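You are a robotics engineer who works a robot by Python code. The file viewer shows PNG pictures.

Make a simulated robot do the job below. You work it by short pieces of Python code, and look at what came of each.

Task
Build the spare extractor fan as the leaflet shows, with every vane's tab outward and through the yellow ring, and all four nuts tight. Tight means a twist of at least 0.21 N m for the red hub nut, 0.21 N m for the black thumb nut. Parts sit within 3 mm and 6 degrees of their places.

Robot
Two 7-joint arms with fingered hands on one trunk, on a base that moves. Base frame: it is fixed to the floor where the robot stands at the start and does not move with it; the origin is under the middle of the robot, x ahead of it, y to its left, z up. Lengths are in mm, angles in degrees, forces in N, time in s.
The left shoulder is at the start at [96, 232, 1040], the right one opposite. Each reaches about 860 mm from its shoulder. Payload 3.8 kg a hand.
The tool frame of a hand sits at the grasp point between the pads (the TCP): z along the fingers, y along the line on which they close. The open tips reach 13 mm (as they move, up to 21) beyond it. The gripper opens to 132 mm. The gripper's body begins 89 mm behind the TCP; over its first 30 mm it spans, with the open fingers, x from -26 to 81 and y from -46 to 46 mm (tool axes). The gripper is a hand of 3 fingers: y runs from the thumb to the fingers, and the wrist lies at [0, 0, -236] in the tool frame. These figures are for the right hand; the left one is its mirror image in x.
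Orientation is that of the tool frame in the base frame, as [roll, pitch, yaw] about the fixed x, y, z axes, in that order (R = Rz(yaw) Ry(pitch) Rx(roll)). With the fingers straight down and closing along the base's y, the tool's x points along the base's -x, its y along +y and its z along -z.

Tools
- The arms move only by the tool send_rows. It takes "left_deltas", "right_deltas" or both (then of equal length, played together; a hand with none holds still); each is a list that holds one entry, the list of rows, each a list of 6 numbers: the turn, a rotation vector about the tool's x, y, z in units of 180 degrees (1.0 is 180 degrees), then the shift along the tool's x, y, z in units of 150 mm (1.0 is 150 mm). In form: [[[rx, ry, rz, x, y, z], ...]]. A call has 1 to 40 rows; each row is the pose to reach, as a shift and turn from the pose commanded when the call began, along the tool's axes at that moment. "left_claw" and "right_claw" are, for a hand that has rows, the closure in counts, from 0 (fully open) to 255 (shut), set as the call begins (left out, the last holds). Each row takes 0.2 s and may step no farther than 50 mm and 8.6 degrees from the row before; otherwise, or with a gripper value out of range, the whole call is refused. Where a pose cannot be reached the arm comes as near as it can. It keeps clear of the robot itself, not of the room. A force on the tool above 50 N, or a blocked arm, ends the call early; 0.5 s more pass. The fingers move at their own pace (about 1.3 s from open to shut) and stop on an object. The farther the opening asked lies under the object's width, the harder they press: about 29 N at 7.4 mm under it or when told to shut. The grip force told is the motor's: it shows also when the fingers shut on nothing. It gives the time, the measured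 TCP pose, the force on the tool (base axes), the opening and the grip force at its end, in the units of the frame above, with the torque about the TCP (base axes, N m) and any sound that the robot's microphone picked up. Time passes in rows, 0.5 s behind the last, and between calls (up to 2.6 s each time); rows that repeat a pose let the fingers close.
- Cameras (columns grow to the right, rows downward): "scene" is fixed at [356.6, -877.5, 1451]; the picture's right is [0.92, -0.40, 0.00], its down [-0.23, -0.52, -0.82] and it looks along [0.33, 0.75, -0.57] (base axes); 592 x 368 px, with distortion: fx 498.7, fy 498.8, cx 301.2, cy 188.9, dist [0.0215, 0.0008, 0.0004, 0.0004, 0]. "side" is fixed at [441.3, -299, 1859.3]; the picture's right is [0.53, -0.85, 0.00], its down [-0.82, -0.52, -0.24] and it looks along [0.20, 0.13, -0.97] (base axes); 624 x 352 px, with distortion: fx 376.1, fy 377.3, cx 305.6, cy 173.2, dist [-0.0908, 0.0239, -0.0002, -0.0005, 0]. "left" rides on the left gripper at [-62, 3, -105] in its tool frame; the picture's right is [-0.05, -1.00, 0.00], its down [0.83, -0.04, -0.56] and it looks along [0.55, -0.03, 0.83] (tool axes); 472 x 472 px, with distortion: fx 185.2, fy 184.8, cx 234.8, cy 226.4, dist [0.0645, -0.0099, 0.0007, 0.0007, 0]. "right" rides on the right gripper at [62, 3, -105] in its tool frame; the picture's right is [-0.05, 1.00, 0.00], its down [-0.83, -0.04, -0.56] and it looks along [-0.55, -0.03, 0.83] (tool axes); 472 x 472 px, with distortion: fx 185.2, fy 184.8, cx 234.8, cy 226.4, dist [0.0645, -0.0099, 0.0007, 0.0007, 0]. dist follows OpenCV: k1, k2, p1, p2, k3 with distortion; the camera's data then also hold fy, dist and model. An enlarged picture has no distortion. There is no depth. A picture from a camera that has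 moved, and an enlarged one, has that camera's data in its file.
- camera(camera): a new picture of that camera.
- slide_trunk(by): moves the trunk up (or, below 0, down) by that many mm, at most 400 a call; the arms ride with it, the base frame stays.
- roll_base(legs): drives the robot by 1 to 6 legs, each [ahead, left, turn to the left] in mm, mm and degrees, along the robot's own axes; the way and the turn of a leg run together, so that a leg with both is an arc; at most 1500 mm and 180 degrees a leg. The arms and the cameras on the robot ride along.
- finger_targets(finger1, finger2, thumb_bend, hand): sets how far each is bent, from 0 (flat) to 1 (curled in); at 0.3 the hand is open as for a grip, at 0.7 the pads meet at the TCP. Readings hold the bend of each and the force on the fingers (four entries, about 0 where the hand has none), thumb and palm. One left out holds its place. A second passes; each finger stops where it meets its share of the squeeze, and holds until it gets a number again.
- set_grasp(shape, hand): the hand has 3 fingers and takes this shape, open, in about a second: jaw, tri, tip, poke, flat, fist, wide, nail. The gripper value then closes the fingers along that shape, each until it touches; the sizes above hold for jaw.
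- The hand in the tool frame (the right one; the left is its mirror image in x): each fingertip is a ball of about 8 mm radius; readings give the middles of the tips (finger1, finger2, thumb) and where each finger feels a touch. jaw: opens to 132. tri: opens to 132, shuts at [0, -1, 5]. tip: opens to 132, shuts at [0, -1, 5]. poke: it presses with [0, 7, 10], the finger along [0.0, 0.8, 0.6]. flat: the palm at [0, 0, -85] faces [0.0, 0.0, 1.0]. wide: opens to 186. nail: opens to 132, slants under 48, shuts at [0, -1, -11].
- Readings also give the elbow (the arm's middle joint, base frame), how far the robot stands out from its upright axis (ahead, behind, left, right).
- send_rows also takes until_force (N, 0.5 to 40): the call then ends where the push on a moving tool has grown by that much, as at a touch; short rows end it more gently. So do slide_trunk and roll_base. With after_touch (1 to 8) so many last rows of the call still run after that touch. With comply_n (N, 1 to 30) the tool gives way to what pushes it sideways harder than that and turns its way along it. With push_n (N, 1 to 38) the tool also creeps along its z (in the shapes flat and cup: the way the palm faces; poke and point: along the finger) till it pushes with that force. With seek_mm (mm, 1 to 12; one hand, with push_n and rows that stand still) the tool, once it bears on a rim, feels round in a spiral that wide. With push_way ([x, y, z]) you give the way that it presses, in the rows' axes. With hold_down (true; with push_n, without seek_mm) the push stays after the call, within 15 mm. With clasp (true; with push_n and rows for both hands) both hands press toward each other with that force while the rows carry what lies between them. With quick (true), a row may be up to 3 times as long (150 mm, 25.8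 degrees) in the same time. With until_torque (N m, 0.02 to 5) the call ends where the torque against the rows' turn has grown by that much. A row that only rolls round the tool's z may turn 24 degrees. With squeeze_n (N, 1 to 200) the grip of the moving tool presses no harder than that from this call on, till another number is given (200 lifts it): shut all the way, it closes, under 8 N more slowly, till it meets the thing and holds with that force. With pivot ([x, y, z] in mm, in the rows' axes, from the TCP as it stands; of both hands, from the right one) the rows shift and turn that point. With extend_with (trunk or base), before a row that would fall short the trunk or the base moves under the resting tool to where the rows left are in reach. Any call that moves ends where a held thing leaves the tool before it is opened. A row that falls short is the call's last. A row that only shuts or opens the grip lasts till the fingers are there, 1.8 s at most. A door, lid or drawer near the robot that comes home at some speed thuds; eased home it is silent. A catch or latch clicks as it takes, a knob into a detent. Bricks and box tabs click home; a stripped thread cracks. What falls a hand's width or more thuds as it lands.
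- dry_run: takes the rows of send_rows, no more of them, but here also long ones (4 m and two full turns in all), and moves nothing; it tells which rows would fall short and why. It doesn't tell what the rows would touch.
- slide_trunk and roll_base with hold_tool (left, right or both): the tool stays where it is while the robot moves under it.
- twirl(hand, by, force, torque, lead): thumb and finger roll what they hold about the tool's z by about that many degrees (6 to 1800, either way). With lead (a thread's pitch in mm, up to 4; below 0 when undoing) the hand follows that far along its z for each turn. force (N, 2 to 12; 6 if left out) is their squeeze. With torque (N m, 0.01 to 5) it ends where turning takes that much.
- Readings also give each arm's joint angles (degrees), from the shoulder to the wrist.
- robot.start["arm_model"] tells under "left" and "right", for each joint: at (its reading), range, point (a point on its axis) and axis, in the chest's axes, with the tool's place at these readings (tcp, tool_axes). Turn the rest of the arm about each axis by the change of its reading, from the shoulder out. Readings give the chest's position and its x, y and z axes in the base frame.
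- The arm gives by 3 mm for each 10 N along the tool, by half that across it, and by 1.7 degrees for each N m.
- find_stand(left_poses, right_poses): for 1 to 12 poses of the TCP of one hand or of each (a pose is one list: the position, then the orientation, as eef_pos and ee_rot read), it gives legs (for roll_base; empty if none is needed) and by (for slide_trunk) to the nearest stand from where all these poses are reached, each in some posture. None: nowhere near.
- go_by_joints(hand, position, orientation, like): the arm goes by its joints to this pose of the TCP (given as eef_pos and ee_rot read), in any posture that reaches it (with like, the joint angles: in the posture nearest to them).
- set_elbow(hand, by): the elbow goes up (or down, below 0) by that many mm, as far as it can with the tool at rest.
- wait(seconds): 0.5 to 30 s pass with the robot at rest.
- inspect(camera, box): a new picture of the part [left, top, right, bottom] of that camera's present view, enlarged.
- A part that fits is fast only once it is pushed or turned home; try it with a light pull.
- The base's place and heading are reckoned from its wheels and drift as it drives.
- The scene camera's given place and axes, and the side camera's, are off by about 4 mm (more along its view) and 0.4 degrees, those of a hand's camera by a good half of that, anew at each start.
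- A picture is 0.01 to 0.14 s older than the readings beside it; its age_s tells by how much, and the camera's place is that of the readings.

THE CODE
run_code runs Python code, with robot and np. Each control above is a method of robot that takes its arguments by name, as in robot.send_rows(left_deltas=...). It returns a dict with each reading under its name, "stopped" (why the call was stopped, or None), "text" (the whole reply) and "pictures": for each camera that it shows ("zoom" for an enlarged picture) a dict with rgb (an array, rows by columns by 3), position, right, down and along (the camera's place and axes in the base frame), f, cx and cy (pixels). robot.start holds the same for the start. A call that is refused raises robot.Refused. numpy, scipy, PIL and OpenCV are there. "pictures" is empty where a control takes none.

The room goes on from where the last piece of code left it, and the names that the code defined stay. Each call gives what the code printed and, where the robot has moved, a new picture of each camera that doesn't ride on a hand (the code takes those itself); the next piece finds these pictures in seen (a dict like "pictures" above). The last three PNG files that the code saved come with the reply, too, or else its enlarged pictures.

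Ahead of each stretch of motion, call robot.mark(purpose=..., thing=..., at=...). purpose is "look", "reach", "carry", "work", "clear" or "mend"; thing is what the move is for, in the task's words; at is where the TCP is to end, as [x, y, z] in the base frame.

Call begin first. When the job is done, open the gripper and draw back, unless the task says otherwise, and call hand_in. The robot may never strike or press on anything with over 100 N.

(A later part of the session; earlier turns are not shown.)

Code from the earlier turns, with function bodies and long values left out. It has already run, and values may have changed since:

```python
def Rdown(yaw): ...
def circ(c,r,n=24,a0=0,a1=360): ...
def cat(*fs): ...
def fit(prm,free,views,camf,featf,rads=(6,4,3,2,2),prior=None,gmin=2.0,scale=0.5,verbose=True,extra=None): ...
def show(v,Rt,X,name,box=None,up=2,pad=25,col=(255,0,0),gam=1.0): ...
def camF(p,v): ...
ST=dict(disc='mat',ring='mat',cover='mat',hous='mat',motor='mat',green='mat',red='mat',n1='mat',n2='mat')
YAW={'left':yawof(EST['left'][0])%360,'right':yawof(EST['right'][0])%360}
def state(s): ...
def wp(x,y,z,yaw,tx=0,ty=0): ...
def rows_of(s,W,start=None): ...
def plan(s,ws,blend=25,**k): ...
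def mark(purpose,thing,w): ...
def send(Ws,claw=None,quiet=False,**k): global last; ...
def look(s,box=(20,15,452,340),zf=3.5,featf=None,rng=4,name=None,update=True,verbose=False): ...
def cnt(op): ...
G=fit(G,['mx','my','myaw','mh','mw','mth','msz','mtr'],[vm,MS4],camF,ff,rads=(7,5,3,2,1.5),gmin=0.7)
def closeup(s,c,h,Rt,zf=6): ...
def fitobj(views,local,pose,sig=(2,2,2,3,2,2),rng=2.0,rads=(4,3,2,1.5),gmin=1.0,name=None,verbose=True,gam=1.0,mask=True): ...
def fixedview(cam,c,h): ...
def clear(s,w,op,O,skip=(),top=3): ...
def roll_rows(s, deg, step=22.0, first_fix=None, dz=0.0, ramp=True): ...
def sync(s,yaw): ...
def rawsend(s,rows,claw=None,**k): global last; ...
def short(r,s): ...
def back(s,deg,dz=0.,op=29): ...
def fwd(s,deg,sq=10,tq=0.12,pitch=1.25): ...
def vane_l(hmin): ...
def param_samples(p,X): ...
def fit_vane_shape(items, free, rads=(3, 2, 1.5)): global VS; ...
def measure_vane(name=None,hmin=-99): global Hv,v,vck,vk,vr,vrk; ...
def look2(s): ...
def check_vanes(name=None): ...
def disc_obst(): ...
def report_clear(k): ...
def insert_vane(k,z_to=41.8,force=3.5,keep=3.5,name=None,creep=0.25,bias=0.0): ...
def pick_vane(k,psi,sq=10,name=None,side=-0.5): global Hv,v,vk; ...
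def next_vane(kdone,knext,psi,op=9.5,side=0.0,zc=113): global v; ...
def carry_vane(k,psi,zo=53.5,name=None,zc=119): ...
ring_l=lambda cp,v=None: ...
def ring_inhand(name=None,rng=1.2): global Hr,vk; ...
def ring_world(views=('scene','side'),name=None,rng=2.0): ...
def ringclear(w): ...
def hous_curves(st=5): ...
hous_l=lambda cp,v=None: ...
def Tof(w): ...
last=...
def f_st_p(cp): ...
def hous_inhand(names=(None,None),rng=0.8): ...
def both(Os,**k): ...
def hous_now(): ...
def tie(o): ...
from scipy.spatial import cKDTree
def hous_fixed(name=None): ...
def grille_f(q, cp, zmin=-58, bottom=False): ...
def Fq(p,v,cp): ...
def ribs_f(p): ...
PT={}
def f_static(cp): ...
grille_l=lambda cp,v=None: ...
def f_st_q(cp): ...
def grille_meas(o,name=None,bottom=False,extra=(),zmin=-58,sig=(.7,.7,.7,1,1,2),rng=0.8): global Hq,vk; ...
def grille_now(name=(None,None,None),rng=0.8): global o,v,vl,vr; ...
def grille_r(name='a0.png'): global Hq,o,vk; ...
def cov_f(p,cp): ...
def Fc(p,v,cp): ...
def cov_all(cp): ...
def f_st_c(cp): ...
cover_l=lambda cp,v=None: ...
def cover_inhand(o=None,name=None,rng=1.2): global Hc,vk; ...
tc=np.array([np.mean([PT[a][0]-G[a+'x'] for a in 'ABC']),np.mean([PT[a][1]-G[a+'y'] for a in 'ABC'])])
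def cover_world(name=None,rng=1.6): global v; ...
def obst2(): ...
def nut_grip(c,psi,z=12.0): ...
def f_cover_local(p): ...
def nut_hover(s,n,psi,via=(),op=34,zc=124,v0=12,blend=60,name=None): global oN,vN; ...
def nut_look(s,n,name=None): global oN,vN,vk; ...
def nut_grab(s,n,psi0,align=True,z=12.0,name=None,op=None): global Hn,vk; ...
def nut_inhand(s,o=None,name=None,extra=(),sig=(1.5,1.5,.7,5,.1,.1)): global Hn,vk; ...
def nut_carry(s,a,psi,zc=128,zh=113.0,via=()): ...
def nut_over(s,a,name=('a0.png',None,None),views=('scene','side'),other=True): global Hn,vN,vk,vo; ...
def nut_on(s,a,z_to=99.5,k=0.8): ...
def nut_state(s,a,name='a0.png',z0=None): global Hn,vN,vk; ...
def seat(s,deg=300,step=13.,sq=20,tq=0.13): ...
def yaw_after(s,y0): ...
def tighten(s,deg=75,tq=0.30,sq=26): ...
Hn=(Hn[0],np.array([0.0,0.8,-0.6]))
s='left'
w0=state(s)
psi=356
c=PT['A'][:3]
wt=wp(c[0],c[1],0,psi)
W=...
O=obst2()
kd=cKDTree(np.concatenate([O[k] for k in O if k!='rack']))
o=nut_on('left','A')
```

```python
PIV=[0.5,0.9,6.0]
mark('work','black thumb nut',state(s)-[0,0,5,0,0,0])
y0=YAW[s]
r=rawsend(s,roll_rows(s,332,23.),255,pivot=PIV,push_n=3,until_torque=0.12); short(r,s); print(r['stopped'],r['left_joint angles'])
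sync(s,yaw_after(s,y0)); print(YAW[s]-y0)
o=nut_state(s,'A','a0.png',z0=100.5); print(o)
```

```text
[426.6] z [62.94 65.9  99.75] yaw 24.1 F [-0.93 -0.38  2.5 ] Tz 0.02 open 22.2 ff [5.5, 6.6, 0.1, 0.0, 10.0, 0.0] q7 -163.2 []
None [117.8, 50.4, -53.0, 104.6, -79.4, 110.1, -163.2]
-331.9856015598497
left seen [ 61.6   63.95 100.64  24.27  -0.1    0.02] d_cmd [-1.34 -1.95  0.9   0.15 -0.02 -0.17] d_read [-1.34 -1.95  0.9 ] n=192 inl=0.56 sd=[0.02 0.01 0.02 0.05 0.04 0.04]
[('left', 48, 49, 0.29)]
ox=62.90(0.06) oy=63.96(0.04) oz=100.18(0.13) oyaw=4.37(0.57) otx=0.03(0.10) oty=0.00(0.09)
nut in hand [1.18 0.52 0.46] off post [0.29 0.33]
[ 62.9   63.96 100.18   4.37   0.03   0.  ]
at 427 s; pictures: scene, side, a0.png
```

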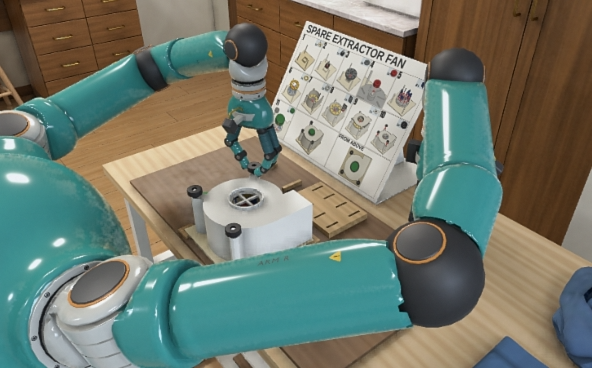

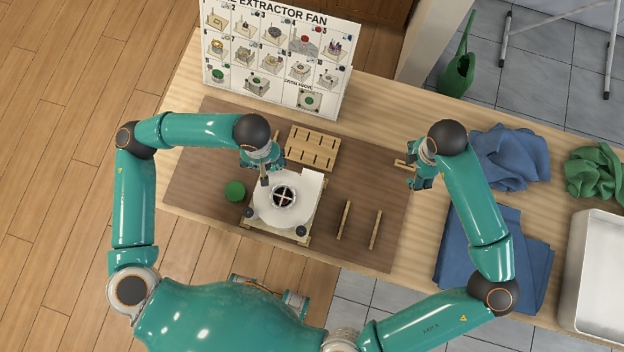

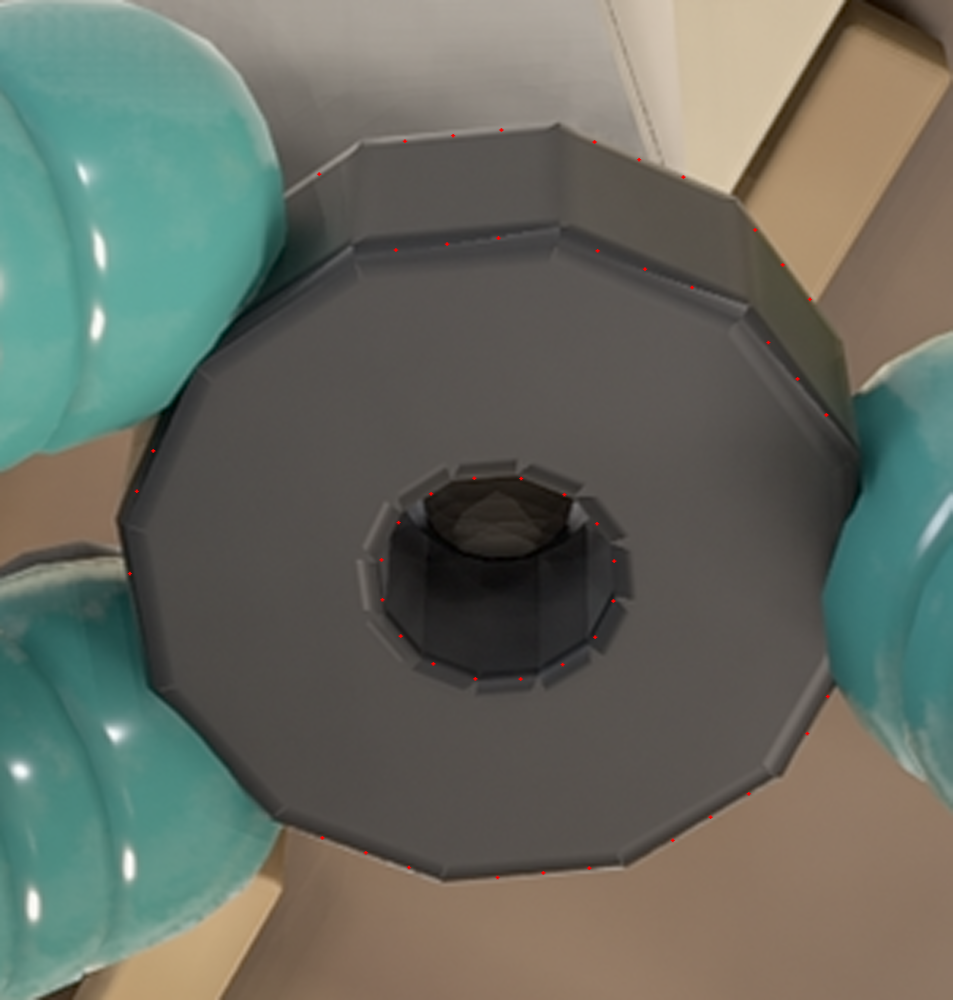

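```python
y0=YAW[s]
back(s,336,dz=-2.0); sync(s,y0+336); print(last['stopped'],last['left_joint angles'])
y0=YAW[s]
fwd(s,330); print(last['stopped'],last['left_joint angles']); sync(s,yaw_after(s,y0)); print(YAW[s]-y0)
o=nut_state(s,'A','a0.png',z0=99.2); print(o)
```

```text
[431.1] z [ 62.61  64.65 101.05] yaw 0.4 F [-0.13 -0.48  0.5 ] Tz -0.01 open 29.3 ff [0.0, 0.1, 0.0, 0.1, 0.0, 0.0] q7 162.0 []
None [152.3, 57.7, -100.7, 105.2, -59.2, 79.9, 162.0]
[435.7] z [62.98 64.86 98.45] yaw 30.3 F [-0.75 -0.11 -0.6 ] Tz 0.02 open 19.9 ff [4.4, 4.6, 0.1, 0.0, 8.8, 0.0] q7 -158.3 []
None [124.0, 53.8, -62.8, 104.9, -75.4, 103.0, -158.3]
-329.94959985698097
left seen [ 61.55  63.53 100.21  30.47   0.21   0.06] d_cmd [-1.43 -1.33  1.77  0.15  0.09 -0.13] d_read [-1.43 -1.33  1.77] n=194 inl=0.61 sd=[0.02 0.01 0.02 0.05 0.04 0.04]
[('left', 50, 50, 0.3)]
ox=62.92(0.06) oy=63.89(0.04) oz=99.00(0.12) oyaw=5.85(0.60) otx=0.05(0.09) oty=0.02(0.09)
nut in hand [1.36 0.39 1.21] off post [0.32 0.27]
[62.92 63.89 99.    5.85  0.05  0.02]
at 436 s; pictures: scene, side, a0.png
```

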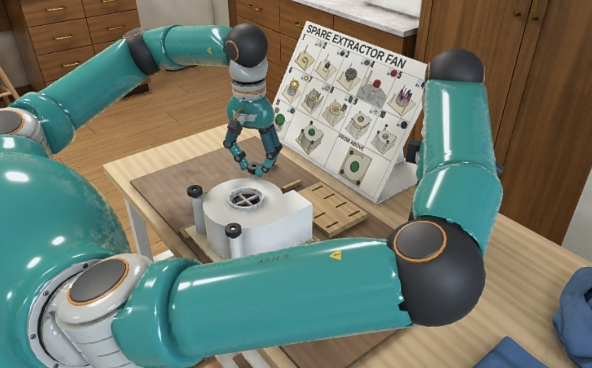

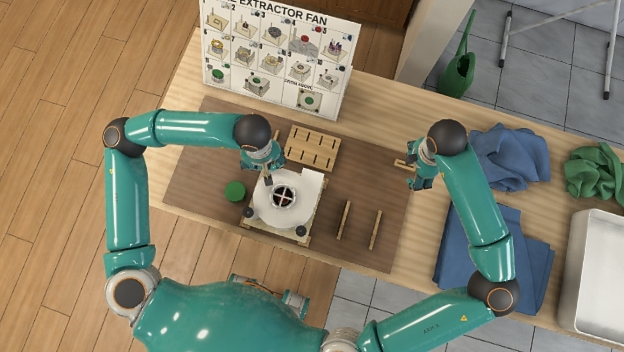

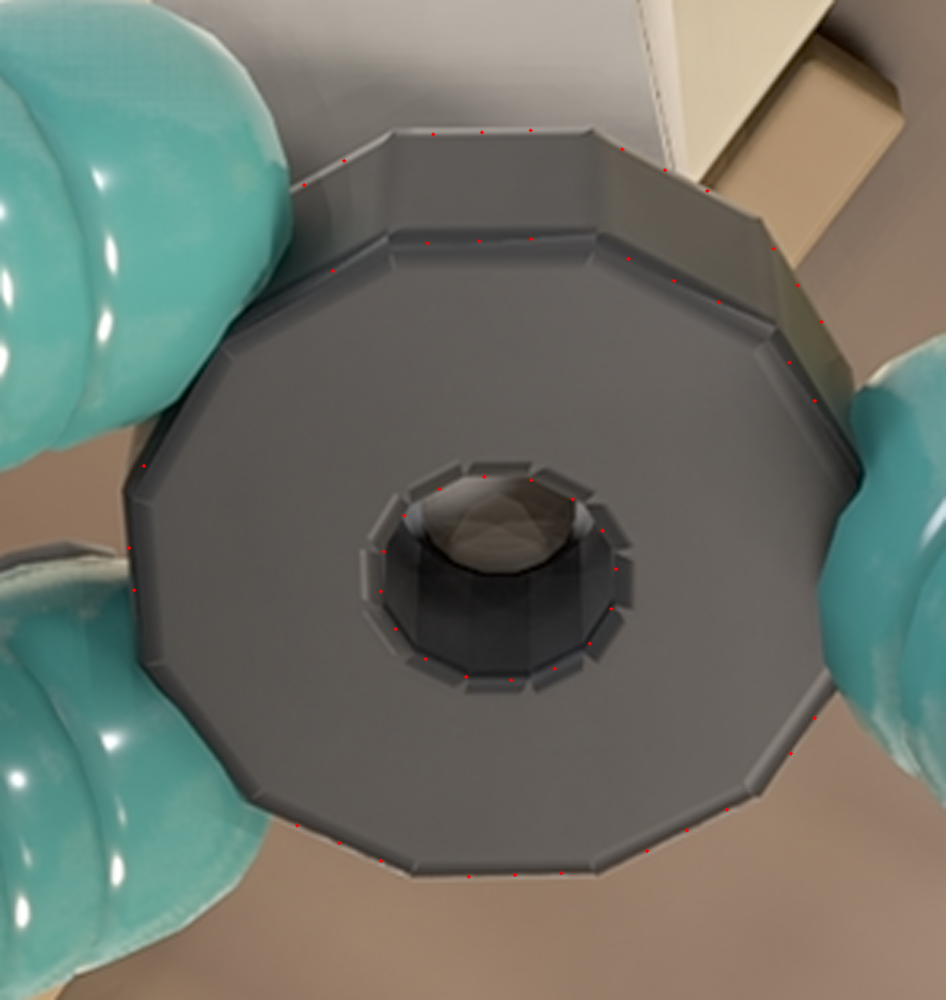

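```python
for k in range(2):
    y0=YAW[s]; back(s,330,dz=0.); sync(s,y0+330)
    if last['stopped']: print('stopped',last['stopped']); break
    y0=YAW[s]; fwd(s,330); sync(s,yaw_after(s,y0)); print(YAW[s]-y0,last['stopped'])
    if last['stopped']: break
o=nut_state(s,'A','a0.png',z0=97); print(o)
```

```text
[440.2] z [ 62.93  64.67 100.55] yaw 0.1 F [ 0.52 -1.17  0.2 ] Tz -0.01 open 28.6 ff [0.1, 0.1, 0.0, 0.0, 0.0, 0.1] q7 161.6 []
[444.9] z [61.58 65.02 97.25] yaw 30.2 F [-0.26  1.    0.4 ] Tz 0.02 open 19.3 ff [5.3, 4.6, 0.1, 0.1, 9.4, 0.0] q7 -158.6 []
-330.25141034394926 None
[449.4] z [61.77 64.97 96.95] yaw 0.1 F [-0.5   0.44  0.5 ] Tz 0.0 open 27.6 ff [0.1, 0.0, 0.0, 0.0, 0.0, 0.0] q7 162.2 []
[454.0] z [61.94 64.82 96.95] yaw 29.8 F [-2.89  0.03  0.2 ] Tz -0.01 open 18.0 ff [5.0, 4.3, 0.0, 0.1, 10.9, 0.0] q7 -158.9 []
-330.40000000000003 None
left seen [61.08 64.01 98.15 30.16  0.12 -0.07] d_cmd [-0.86 -0.81  1.2   0.34  0.08 -0.2 ] d_read [-0.86 -0.81  1.2 ] n=192 inl=0.57 sd=[0.02 0.01 0.02 0.05 0.04 0.04]
[('left', 49, 50, 0.26)]
ox=62.49(0.06) oy=64.15(0.04) oz=96.98(0.12) oyaw=6.58(0.58) otx=0.04(0.09) oty=0.01(0.09)
nut in hand [1.29 0.59 1.17] off post [-0.11  0.53]
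[62.49 64.15 96.98  6.58  0.04  0.01]
at 454 s; pictures: scene, side, a0.png
```

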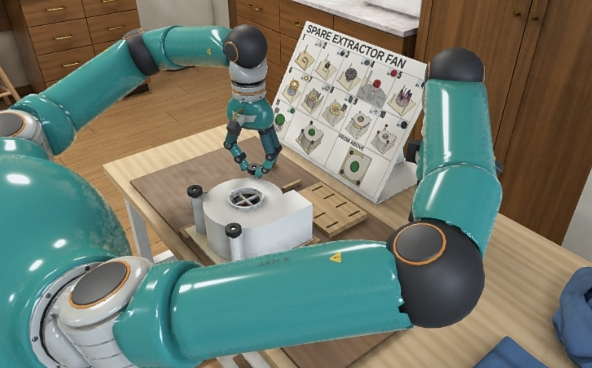

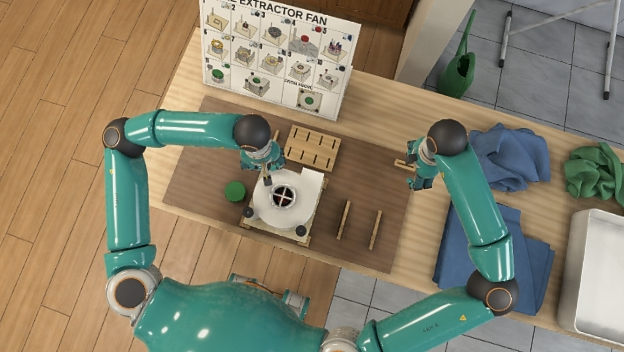

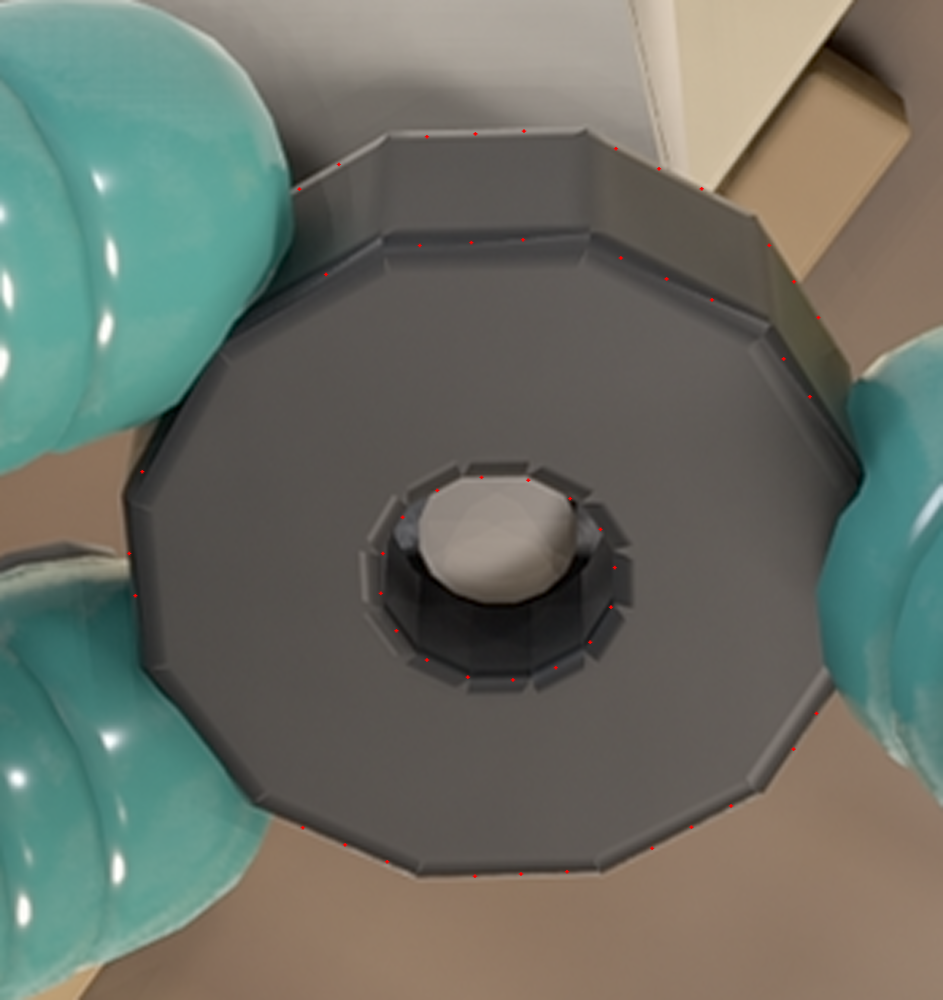

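```python
y0=YAW[s]; back(s,332,dz=-0.2); sync(s,y0+332)
y0=YAW[s]; r=seat(s,deg=280,step=13,sq=26,tq=0.11); sync(s,yaw_after(s,y0)); print(YAW[s]-y0, r['left_torque'])
t0=r['left_torque'][2]
if r['stopped'] and 'torque' in r['stopped'] and t0<0.25:
    y0=YAW[s]
    r=rawsend(s,roll_rows(s,76,2.0,dz=0.2,ramp=False),255,pivot=PIV,squeeze_n=26,until_torque=float(0.33-max(t0,0))); short(r,s); print(r['stopped'],r[s+'_torque']); sync(s,yaw_after(s,y0)); print(YAW[s]-y0)
o=nut_state(s,'A','a0.png',z0=96.4); print(o)
```

```text
[458.7] z [62.82 65.42 98.35] yaw 2.5 F [0.56 0.16 0.6 ] Tz 0.03 open 26.7 ff [0.0, 0.0, 0.0, 0.1, 0.1, 0.0] q7 164.3 []
[463.4] z [62.08 62.61 95.65] yaw 155.2 F [-0.71 -0.33  0.2 ] Tz 0.0 open 17.5 ff [13.1, 14.0, 0.1, 0.0, 25.5, 0.1] q7 -35.7 ['stopped in row 20 (left hand): the torque grew by the amount asked; the commanded pose is now the measured one']
stopped in row 20 (left hand): the torque grew by the amount asked; the commanded pose is now the measured one
-206.93660433817456 [0.04, 0.01, 0.0]
[468.1] z [61.57 62.64 95.65] yaw 129.4 F [ 0.11 -0.75 -0.7 ] Tz 0.24 open 17.5 ff [12.5, 19.6, 0.0, 0.1, 26.9, 0.0] q7 -60.4 ['stopped in row 14 (left hand): the torque grew by the amount asked; the commanded pose is now the measured one']
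stopped in row 14 (left hand): the torque grew by the amount asked; the commanded pose is now the measured one [0.05, -0.02, 0.24]
-25.80000000000001
left seen [ 61.36  62.11  97.74 129.75   0.27  -0.03] d_cmd [-0.21 -0.54  2.1   0.33  0.27 -0.03] d_read [-0.21 -0.54  2.1 ] n=201 inl=0.66 sd=[0.02 0.01 0.01 0.05 0.05 0.03]
[('left', 43, 47, 0.48)]
ox=60.95(0.07) oy=64.48(0.07) oz=95.81(0.17) oyaw=18.39(0.80) otx=0.01(0.09) oty=0.01(0.10)
nut in hand [2.08 1.19 1.94] off post [-1.66  0.86]
[60.95 64.48 95.81 18.39  0.01  0.01]
at 468 s; pictures: scene, side, a0.png
```

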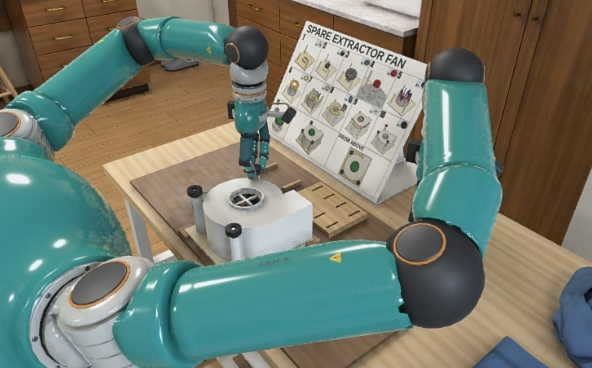

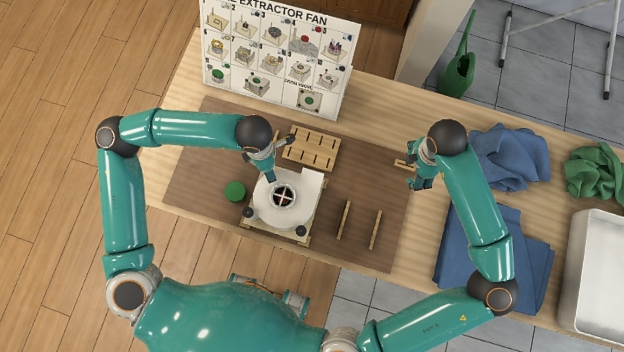

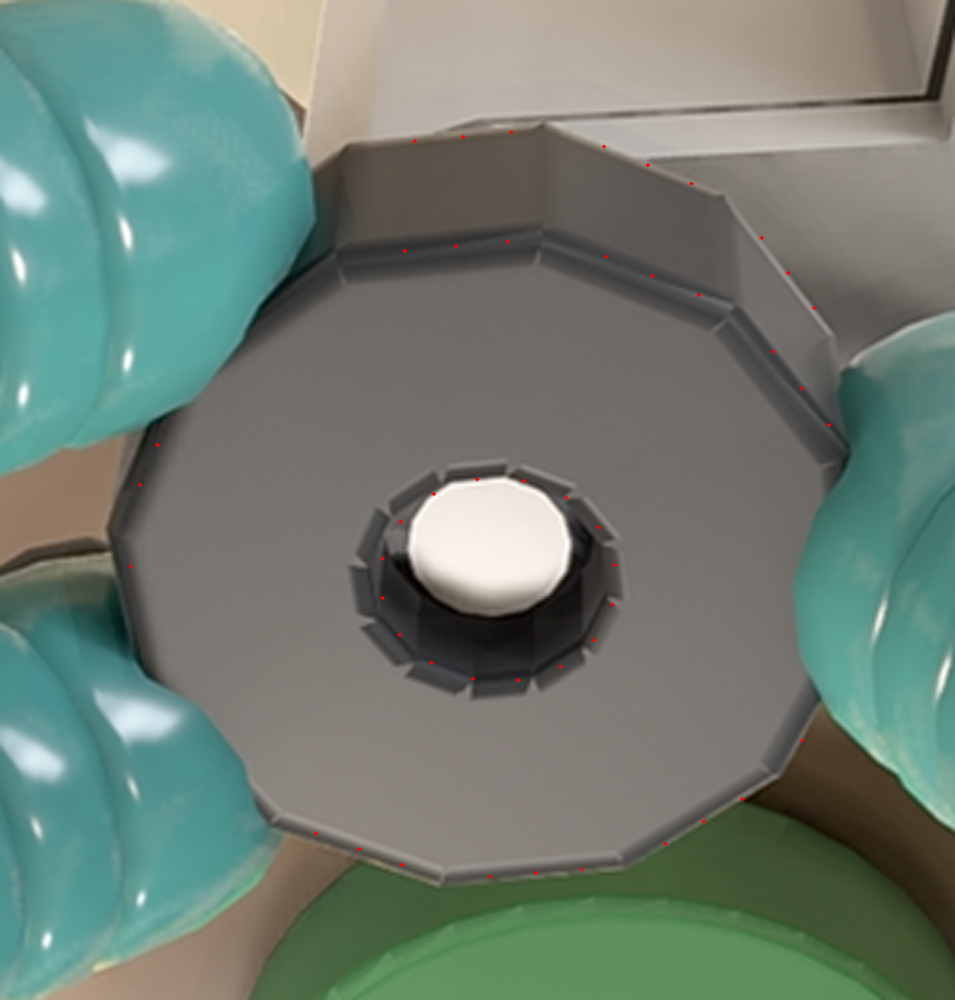

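```python
G['n2x'],G['n2y'],G['n2z']=PT['A'][0],PT['A'][1],96.3
c=np.array([G['gx'],G['gy'],3.])
vs=[closeup('left',c,(40,40,14),vN['Rt']),fixedview('scene',c,(40,40,14)),fixedview('side',c,(40,40,14))]
X=cat(circ([G['gx'],G['gy'],G['gz']],G['gR'],36),circ([G['gx'],G['gy'],-5.5],G['gR'],36))[0]
for i,v in enumerate(vs): show(v,v['Rt'],X,f'a{i}.png',box=[0,0,3000,3000],up=None)
print({k:G[k] for k in G if k[0]=='g'})
```

```text
{'gx': -13.912991927569545, 'gy': 138.11079189701653, 'gz': 9.593966498068118, 'gR': 28.833673706041694}
at 468 s; pictures: a0.png, a1.png, a2.png
```

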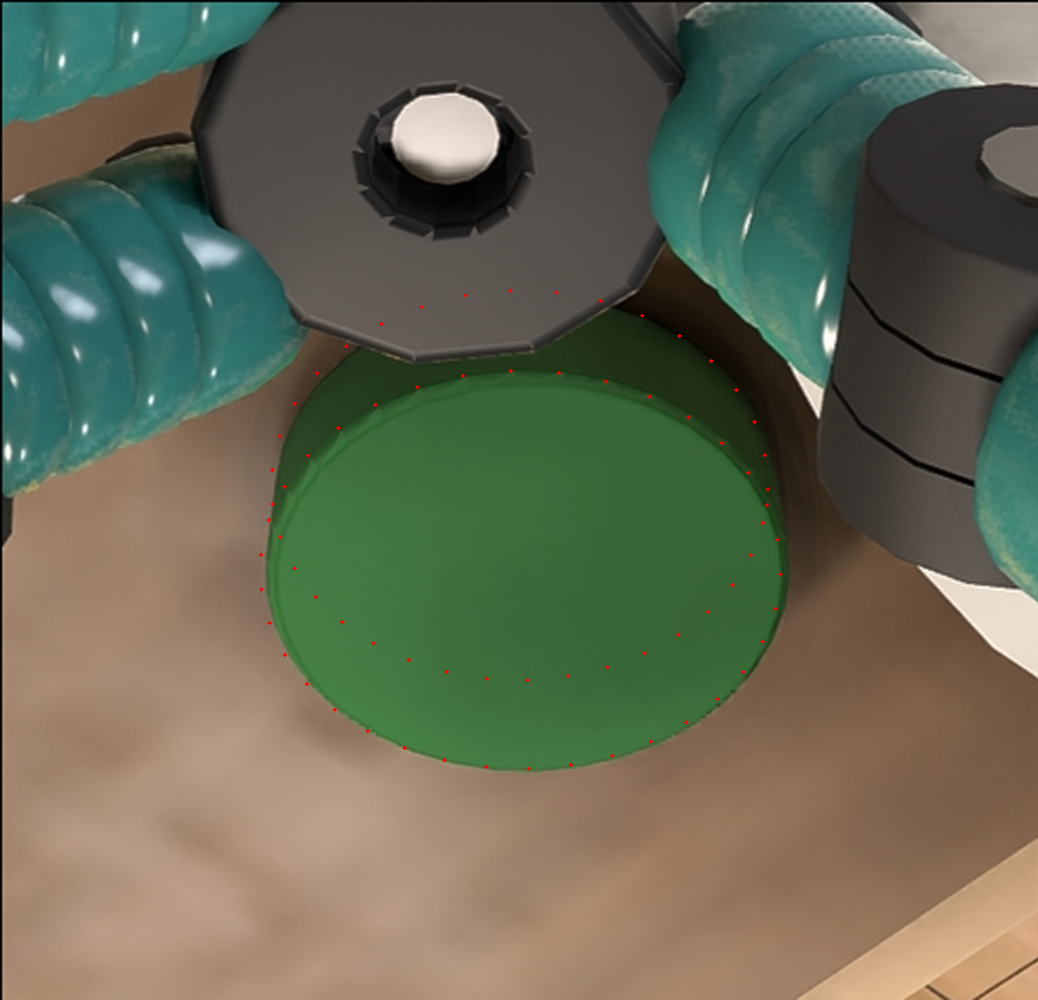

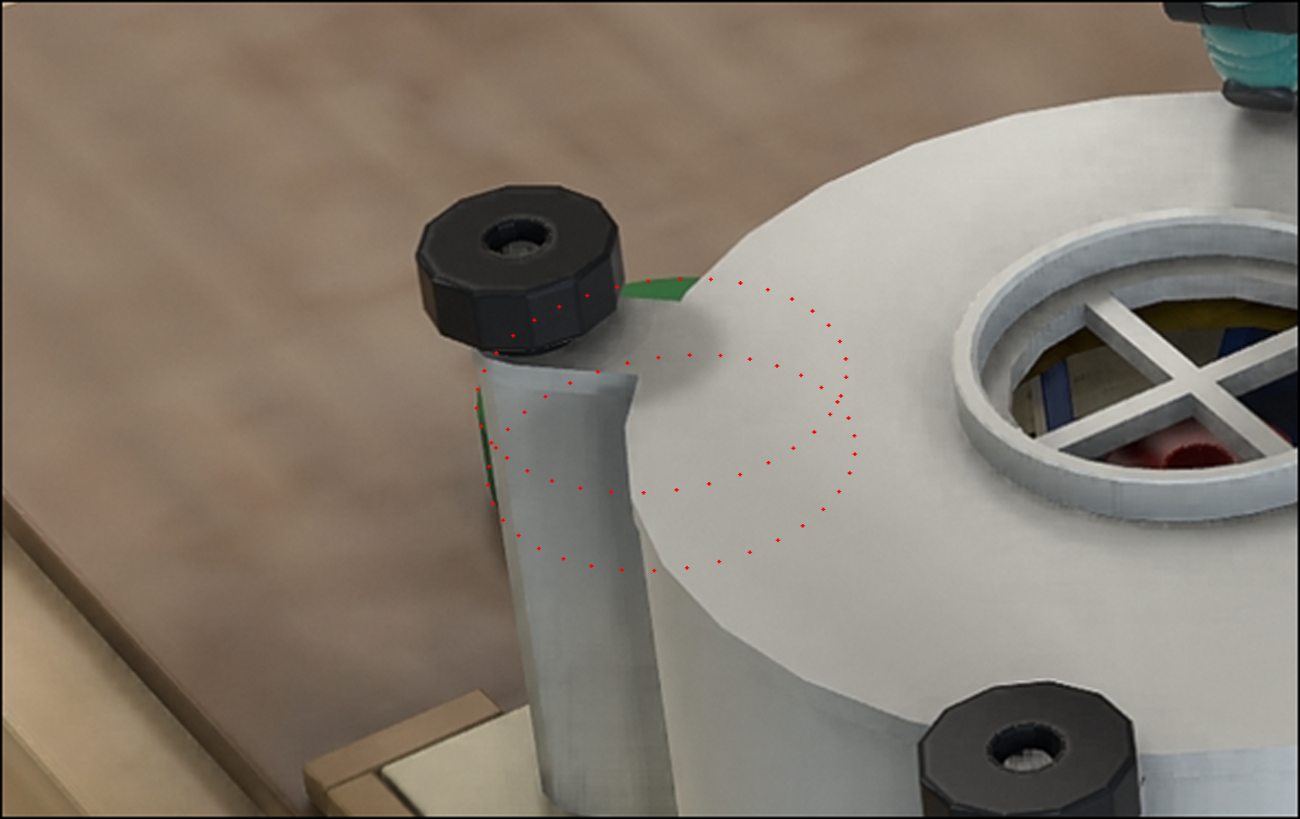

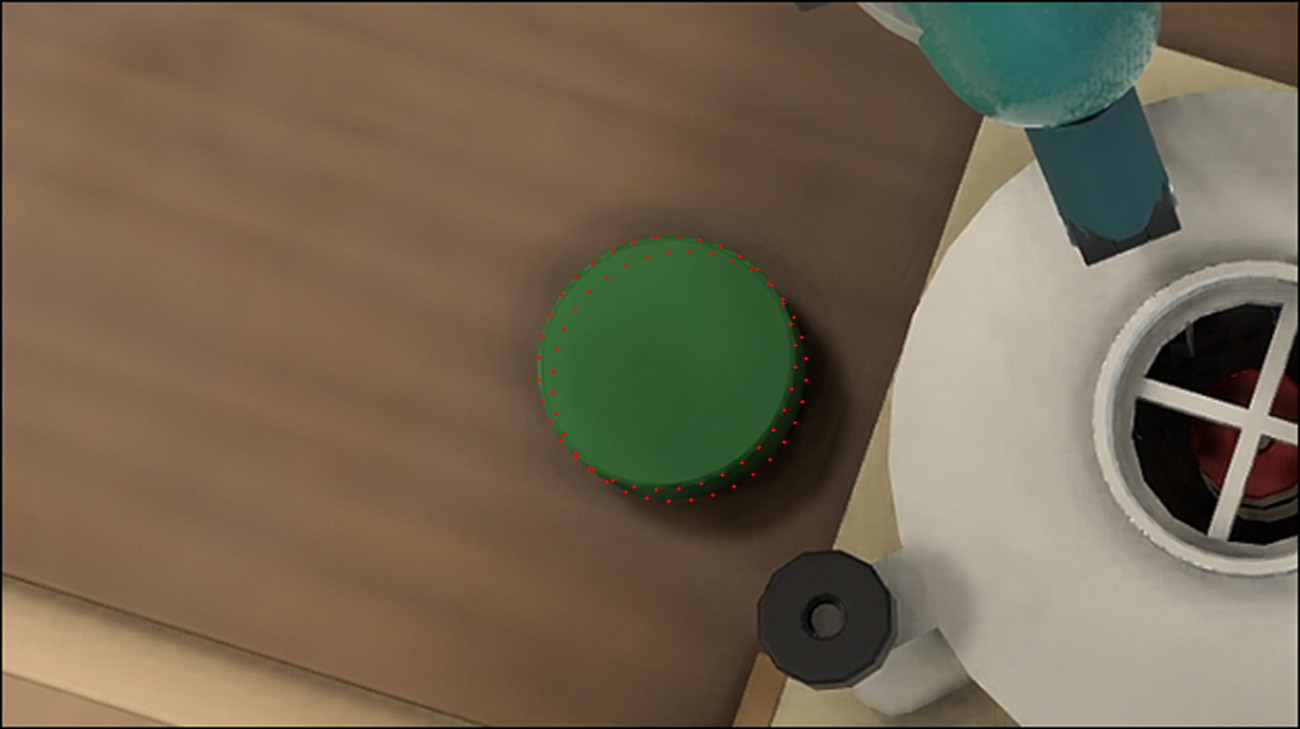

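```python
from PIL import Image
r=robot.inspect(camera='side',box=[195,50,290,105]); Image.fromarray(r['pictures']['zoom']['rgb']).save('a0.png')
r=robot.inspect(camera='scene',box=[262,95,342,160]); Image.fromarray(r['pictures']['zoom']['rgb']).save('a1.png')
r=robot.inspect(camera='side',box=[240,160,330,245]); Image.fromarray(r['pictures']['zoom']['rgb']).save('a2.png')
```

```text
at 468 s; pictures: a0.png, a1.png, a2.png
```

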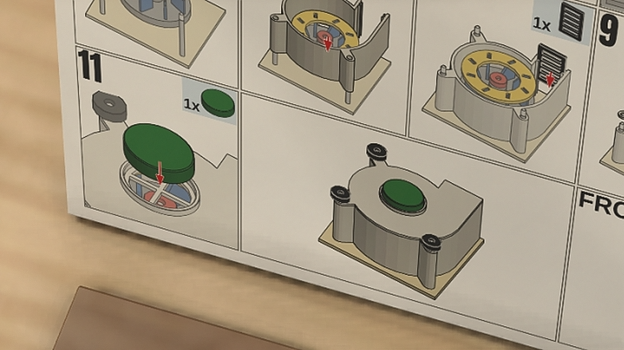

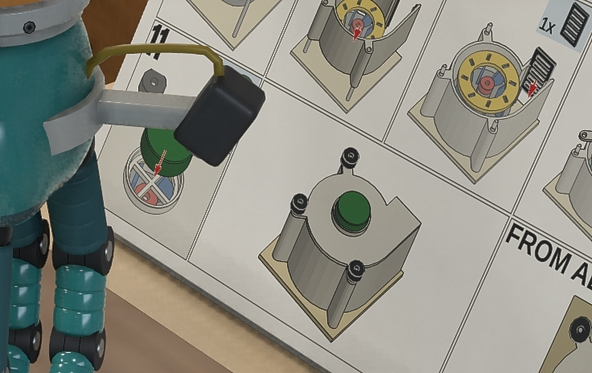

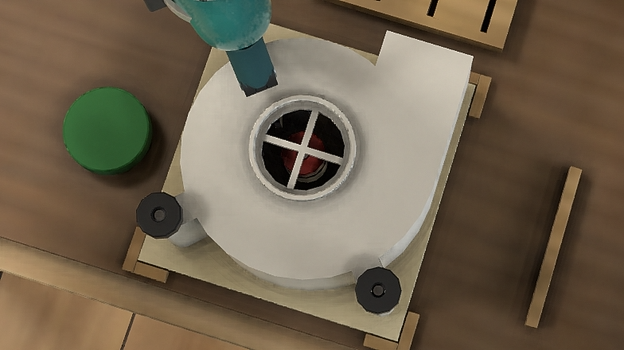

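```python
print(tc)
O=obst2()
for psi in (80,90,100,110,120,130,240,255,270):
    print(psi,clear('left',wp(G['gx'],G['gy'],10.6,psi),70,O,skip=('green',),top=3))
```

```text
[ 0.48 -0.45]
80 [(5.0, 'postB', 'cam'), (17.3, 'hous', 'cam'), (34.1, 'postA', 'fb_pip')]
90 [(17.3, 'hous', 'cam'), (17.7, 'postB', 'cam'), (33.1, 'blocks', 'th_tip')]
100 [(17.3, 'hous', 'cam'), (20.8, 'postB', 'palm'), (26.0, 'blocks', 'th_tip')]
110 [(15.7, 'postA', 'cam'), (17.3, 'hous', 'cam'), (18.4, 'postB', 'palm')]
120 [(8.0, 'postA', 'cam'), (15.0, 'blocks', 'th_tip'), (17.3, 'hous', 'cam')]
130 [(9.5, 'postA', 'cam'), (10.2, 'hous', 'th_pip'), (14.4, 'blocks', 'th_tip')]
240 [(20.8, 'hous', 'palm'), (26.3, 'postB', 'back'), (29.8, 'postA', 'th_pip')]
255 [(23.4, 'postB', 'back'), (29.5, 'hous', 'palm'), (32.7, 'blocks', 'fa_tip')]
270 [(22.5, 'blocks', 'fa_tip'), (26.8, 'postB', 'palm'), (31.6, 'hous', 'back')]
at 468 s; pictures: none, as the robot has not moved
```

```python
w=state('left'); g=wp(G['gx'],G['gy'],10.6,98)
W=plan('left',[np.r_[w[:2],128,w[3],0,0],np.r_[g[:2],128,g[3:]],np.r_[g[:2],36,g[3:]]],blend=[14,35],v0=4,v1=3,acc=9)
W=np.vstack([w+[0,0,0.3,0,0,0],W]); print(np.round(W[:,:4],1))
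ST['n2']='on'; O=obst2()
for x in W: print(clear('left',x,72,O,top=2))
```

```text
[[ 61.4  62.1  98.  129.7]
 [ 61.4  62.1 105.6 129.7]
 [ 60.7  62.8 121.6 129.5]
 [ 49.2  74.4 128.  124.6]
 [ 32.6  91.1 128.  117.6]
 [ 14.1 109.8 128.  109.8]
 [ -4.4 128.5 126.4 102. ]
 [-13.7 137.9  99.7  98.1]
 [-13.9 138.1  74.   98. ]
 [-13.9 138.1  54.8  98. ]
 [-13.9 138.1  42.1  98. ]
 [-13.9 138.1  36.   98. ]]
[(0.3, 'collar', 'th_tip'), (19.3, 'hous', 'th_tip')]
[(5.7, 'collar', 'th_tip'), (21.8, 'postA', 'fa_tip')]
[(21.3, 'collar', 'th_tip'), (27.1, 'postA', 'fb_tip')]
[(27.8, 'postA', 'fb_tip'), (62.3, 'postB', 'th_tip')]
[(28.3, 'postA', 'fb_tip'), (41.3, 'postB', 'th_tip')]
[(31.0, 'postB', 'th_tip'), (35.9, 'postA', 'fb_tip')]
[(38.6, 'postB', 'th_tip'), (49.0, 'postA', 'fb_tip')]
[(40.0, 'postB', 'th_dip'), (49.1, 'hous', 'th_tip')]
[(38.3, 'postB', 'th_dip'), (44.3, 'hous', 'th_dip')]
[(36.5, 'postB', 'th_pip'), (43.4, 'hous', 'th_pip')]
[(23.8, 'green', 'fa_tip'), (36.5, 'postB', 'th_pip')]
[(18.7, 'green', 'fa_tip'), (32.0, 'postB', 'palm')]
at 468 s; pictures: none, as the robot has not moved
```

```python
mark('reach','green cap',g)
send({'left':W},claw={'left':cnt(60)})
ST['green']='hand'; vG=look('left',rng=4); ST['green']='mat'
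def cap_l(cp,v=None):
    a=np.degrees(np.arctan2(cp[1],cp[0])); d=np.hypot(cp[0],cp[1]); R=28.9
    fs=[circ([0,0,-0.8],R,28,a+100,a+260)]
    if d>R+3:
        h=np.degrees(np.arccos(R/d))-8; fs.append(circ([0,0,-14.6],R,20,a-h,a+h))
    return cat(*fs)
c=np.array([G['gx'],G['gy'],3.]); vk=closeup('left',c,(38,38,14),vG['Rt']); vsd=fixedview('side',c,(40,40,14))
oG=fitobj([vk],cap_l,[G['gx'],G['gy'],9.6,0,0,0],sig=(2,2,.3,.1,.1,.1),rng=2,name=['a0.png'],gam=0.7,gmin=0.7); print(oG)
```

```text
[471.9] left read [-12.68 139.47  34.75] yaw 97.5 F [-0.89  0.96  0.8 ] T [ 0.01  0.01 -0.05] open 59.8 grip 0.0 ff [0.1, 0.0, 0.0, 0.0, 0.0, 0.0] q [117.5, 71.7, -66.1, 130.2, -75.2, 92.4, -86.6] tips [[-12.0, 38.0, 5.7], [12.1, 37.1, 4.9], [-0.4, -38.7, 3.6]] trunk 160.0 stopped None
   >> left joints allow a turn about the tool's z of: [90.0, -260.0]
left seen [-11.86 138.36  36.04  97.24  -0.37   0.18] d_cmd [ 2.05  0.25  0.04 -0.76 -0.37  0.18] d_read [ 0.82 -1.11  1.3 ] n=49 inl=0.61 sd=[0.03 0.04 0.03 0.08 0.04 0.13]
[('left', 48, 48, 0.15)]
ox=-13.26(0.03) oy=137.26(0.03) oz=11.37(0.06) oyaw=0.00(0.10) otx=0.04(0.10) oty=0.01(0.10)
[-13.26 137.26  11.37   0.     0.04   0.01]
at 472 s; pictures: scene, side, a0.png
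```

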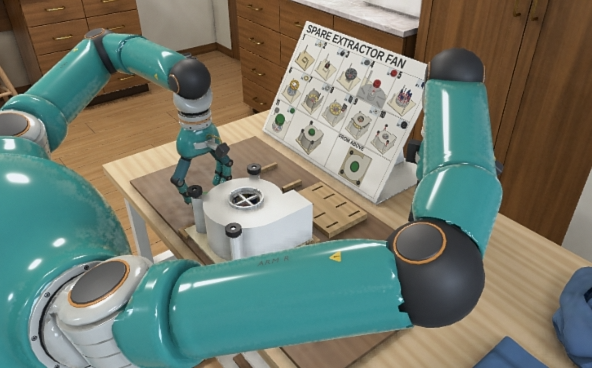

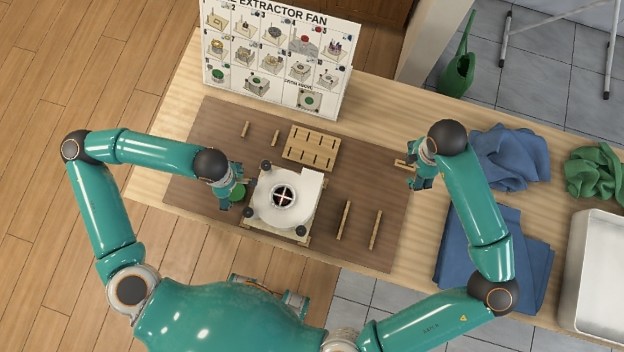

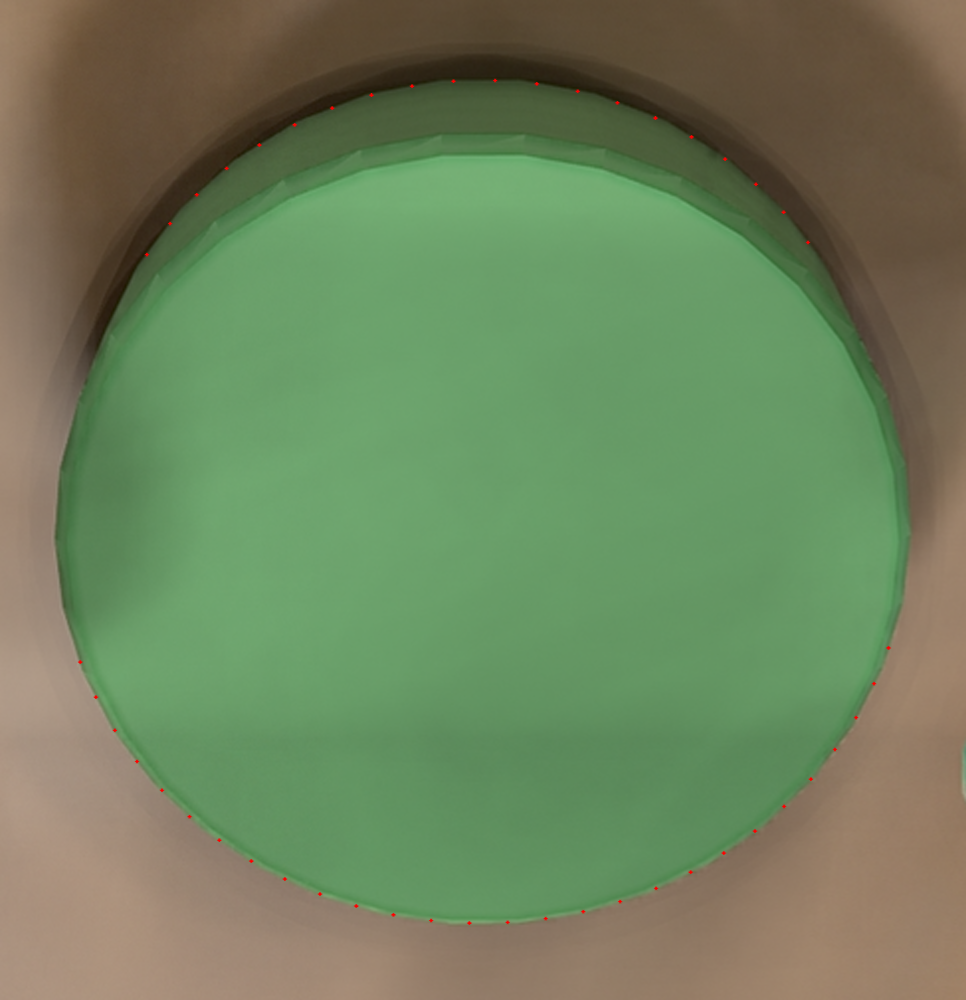

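```python
def f_cap(p,v,cp):
    c=np.array([p['gx'],p['gy'],0]); d=cp-c; a=np.degrees(np.arctan2(d[1],d[0])); dd=np.hypot(d[0],d[1]); h=np.degrees(np.arccos(29/dd))-10
    fs=[circ(c+[0,0,p['gs']],p['gR'],24,a+100,a+260),circ(c+[0,0,p['gs']],p['gR'],14,a-h,a+h),circ(c+[0,0,p['gz']],p['gT'],14,a-h,a+h)]
    if v is not vs[0]: fs.append(circ(c+[0,0,p['gb']],p['gR'],14,a-h,a+h))
    return cat(*fs)
p0=dict(gx=-13.3,gy=137.3,gs=10.5,gz=12.0,gR=28.9,gT=27.4,gb=-3.3)
for vv in ([vk,vs[0],vsd],[vk,vs[0],vs[2]],[vk,vs[0]]):
    try: p=fit(dict(p0),list(p0),vv,camF,f_cap,rads=(6,4,3,2),gmin=0.7,prior={k:(m,3) for k,m in p0.items()},verbose=True)
    except Exception as e: print(e)
show(vk,vk['Rt'],f_cap(p,vk,vk['Rt'][1])[0],'a0.png',up=None,gam=0.7,pad=40)
show(vs[0],vs[0]['Rt'],f_cap(p,vs[0],vs[0]['Rt'][1])[0],'a1.png',up=None,gam=0.7,pad=40)
```

```text
[('left', 66, 66, 0.27), ('left', 49, 52, 0.61), ('side', 55, 66, 1.07)]
gx=-13.19(0.02) gy=136.71(0.04) gs=11.87(0.08) gz=12.62(0.13) gR=28.61(0.02) gT=27.59(0.05) gb=-2.16(0.18)
[('left', 66, 66, 0.25), ('left', 48, 52, 0.64), ('side', 58, 66, 0.71)]
gx=-13.20(0.02) gy=136.74(0.04) gs=11.82(0.08) gz=12.62(0.13) gR=28.62(0.02) gT=27.62(0.05) gb=-2.21(0.19)
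[('left', 66, 66, 0.27), ('left', 49, 52, 0.58)]
gx=-13.19(0.02) gy=136.70(0.05) gs=11.87(0.09) gz=12.62(0.13) gR=28.61(0.02) gT=27.59(0.05) gb=-2.10(0.20)
at 472 s; pictures: a0.png, a1.png
```

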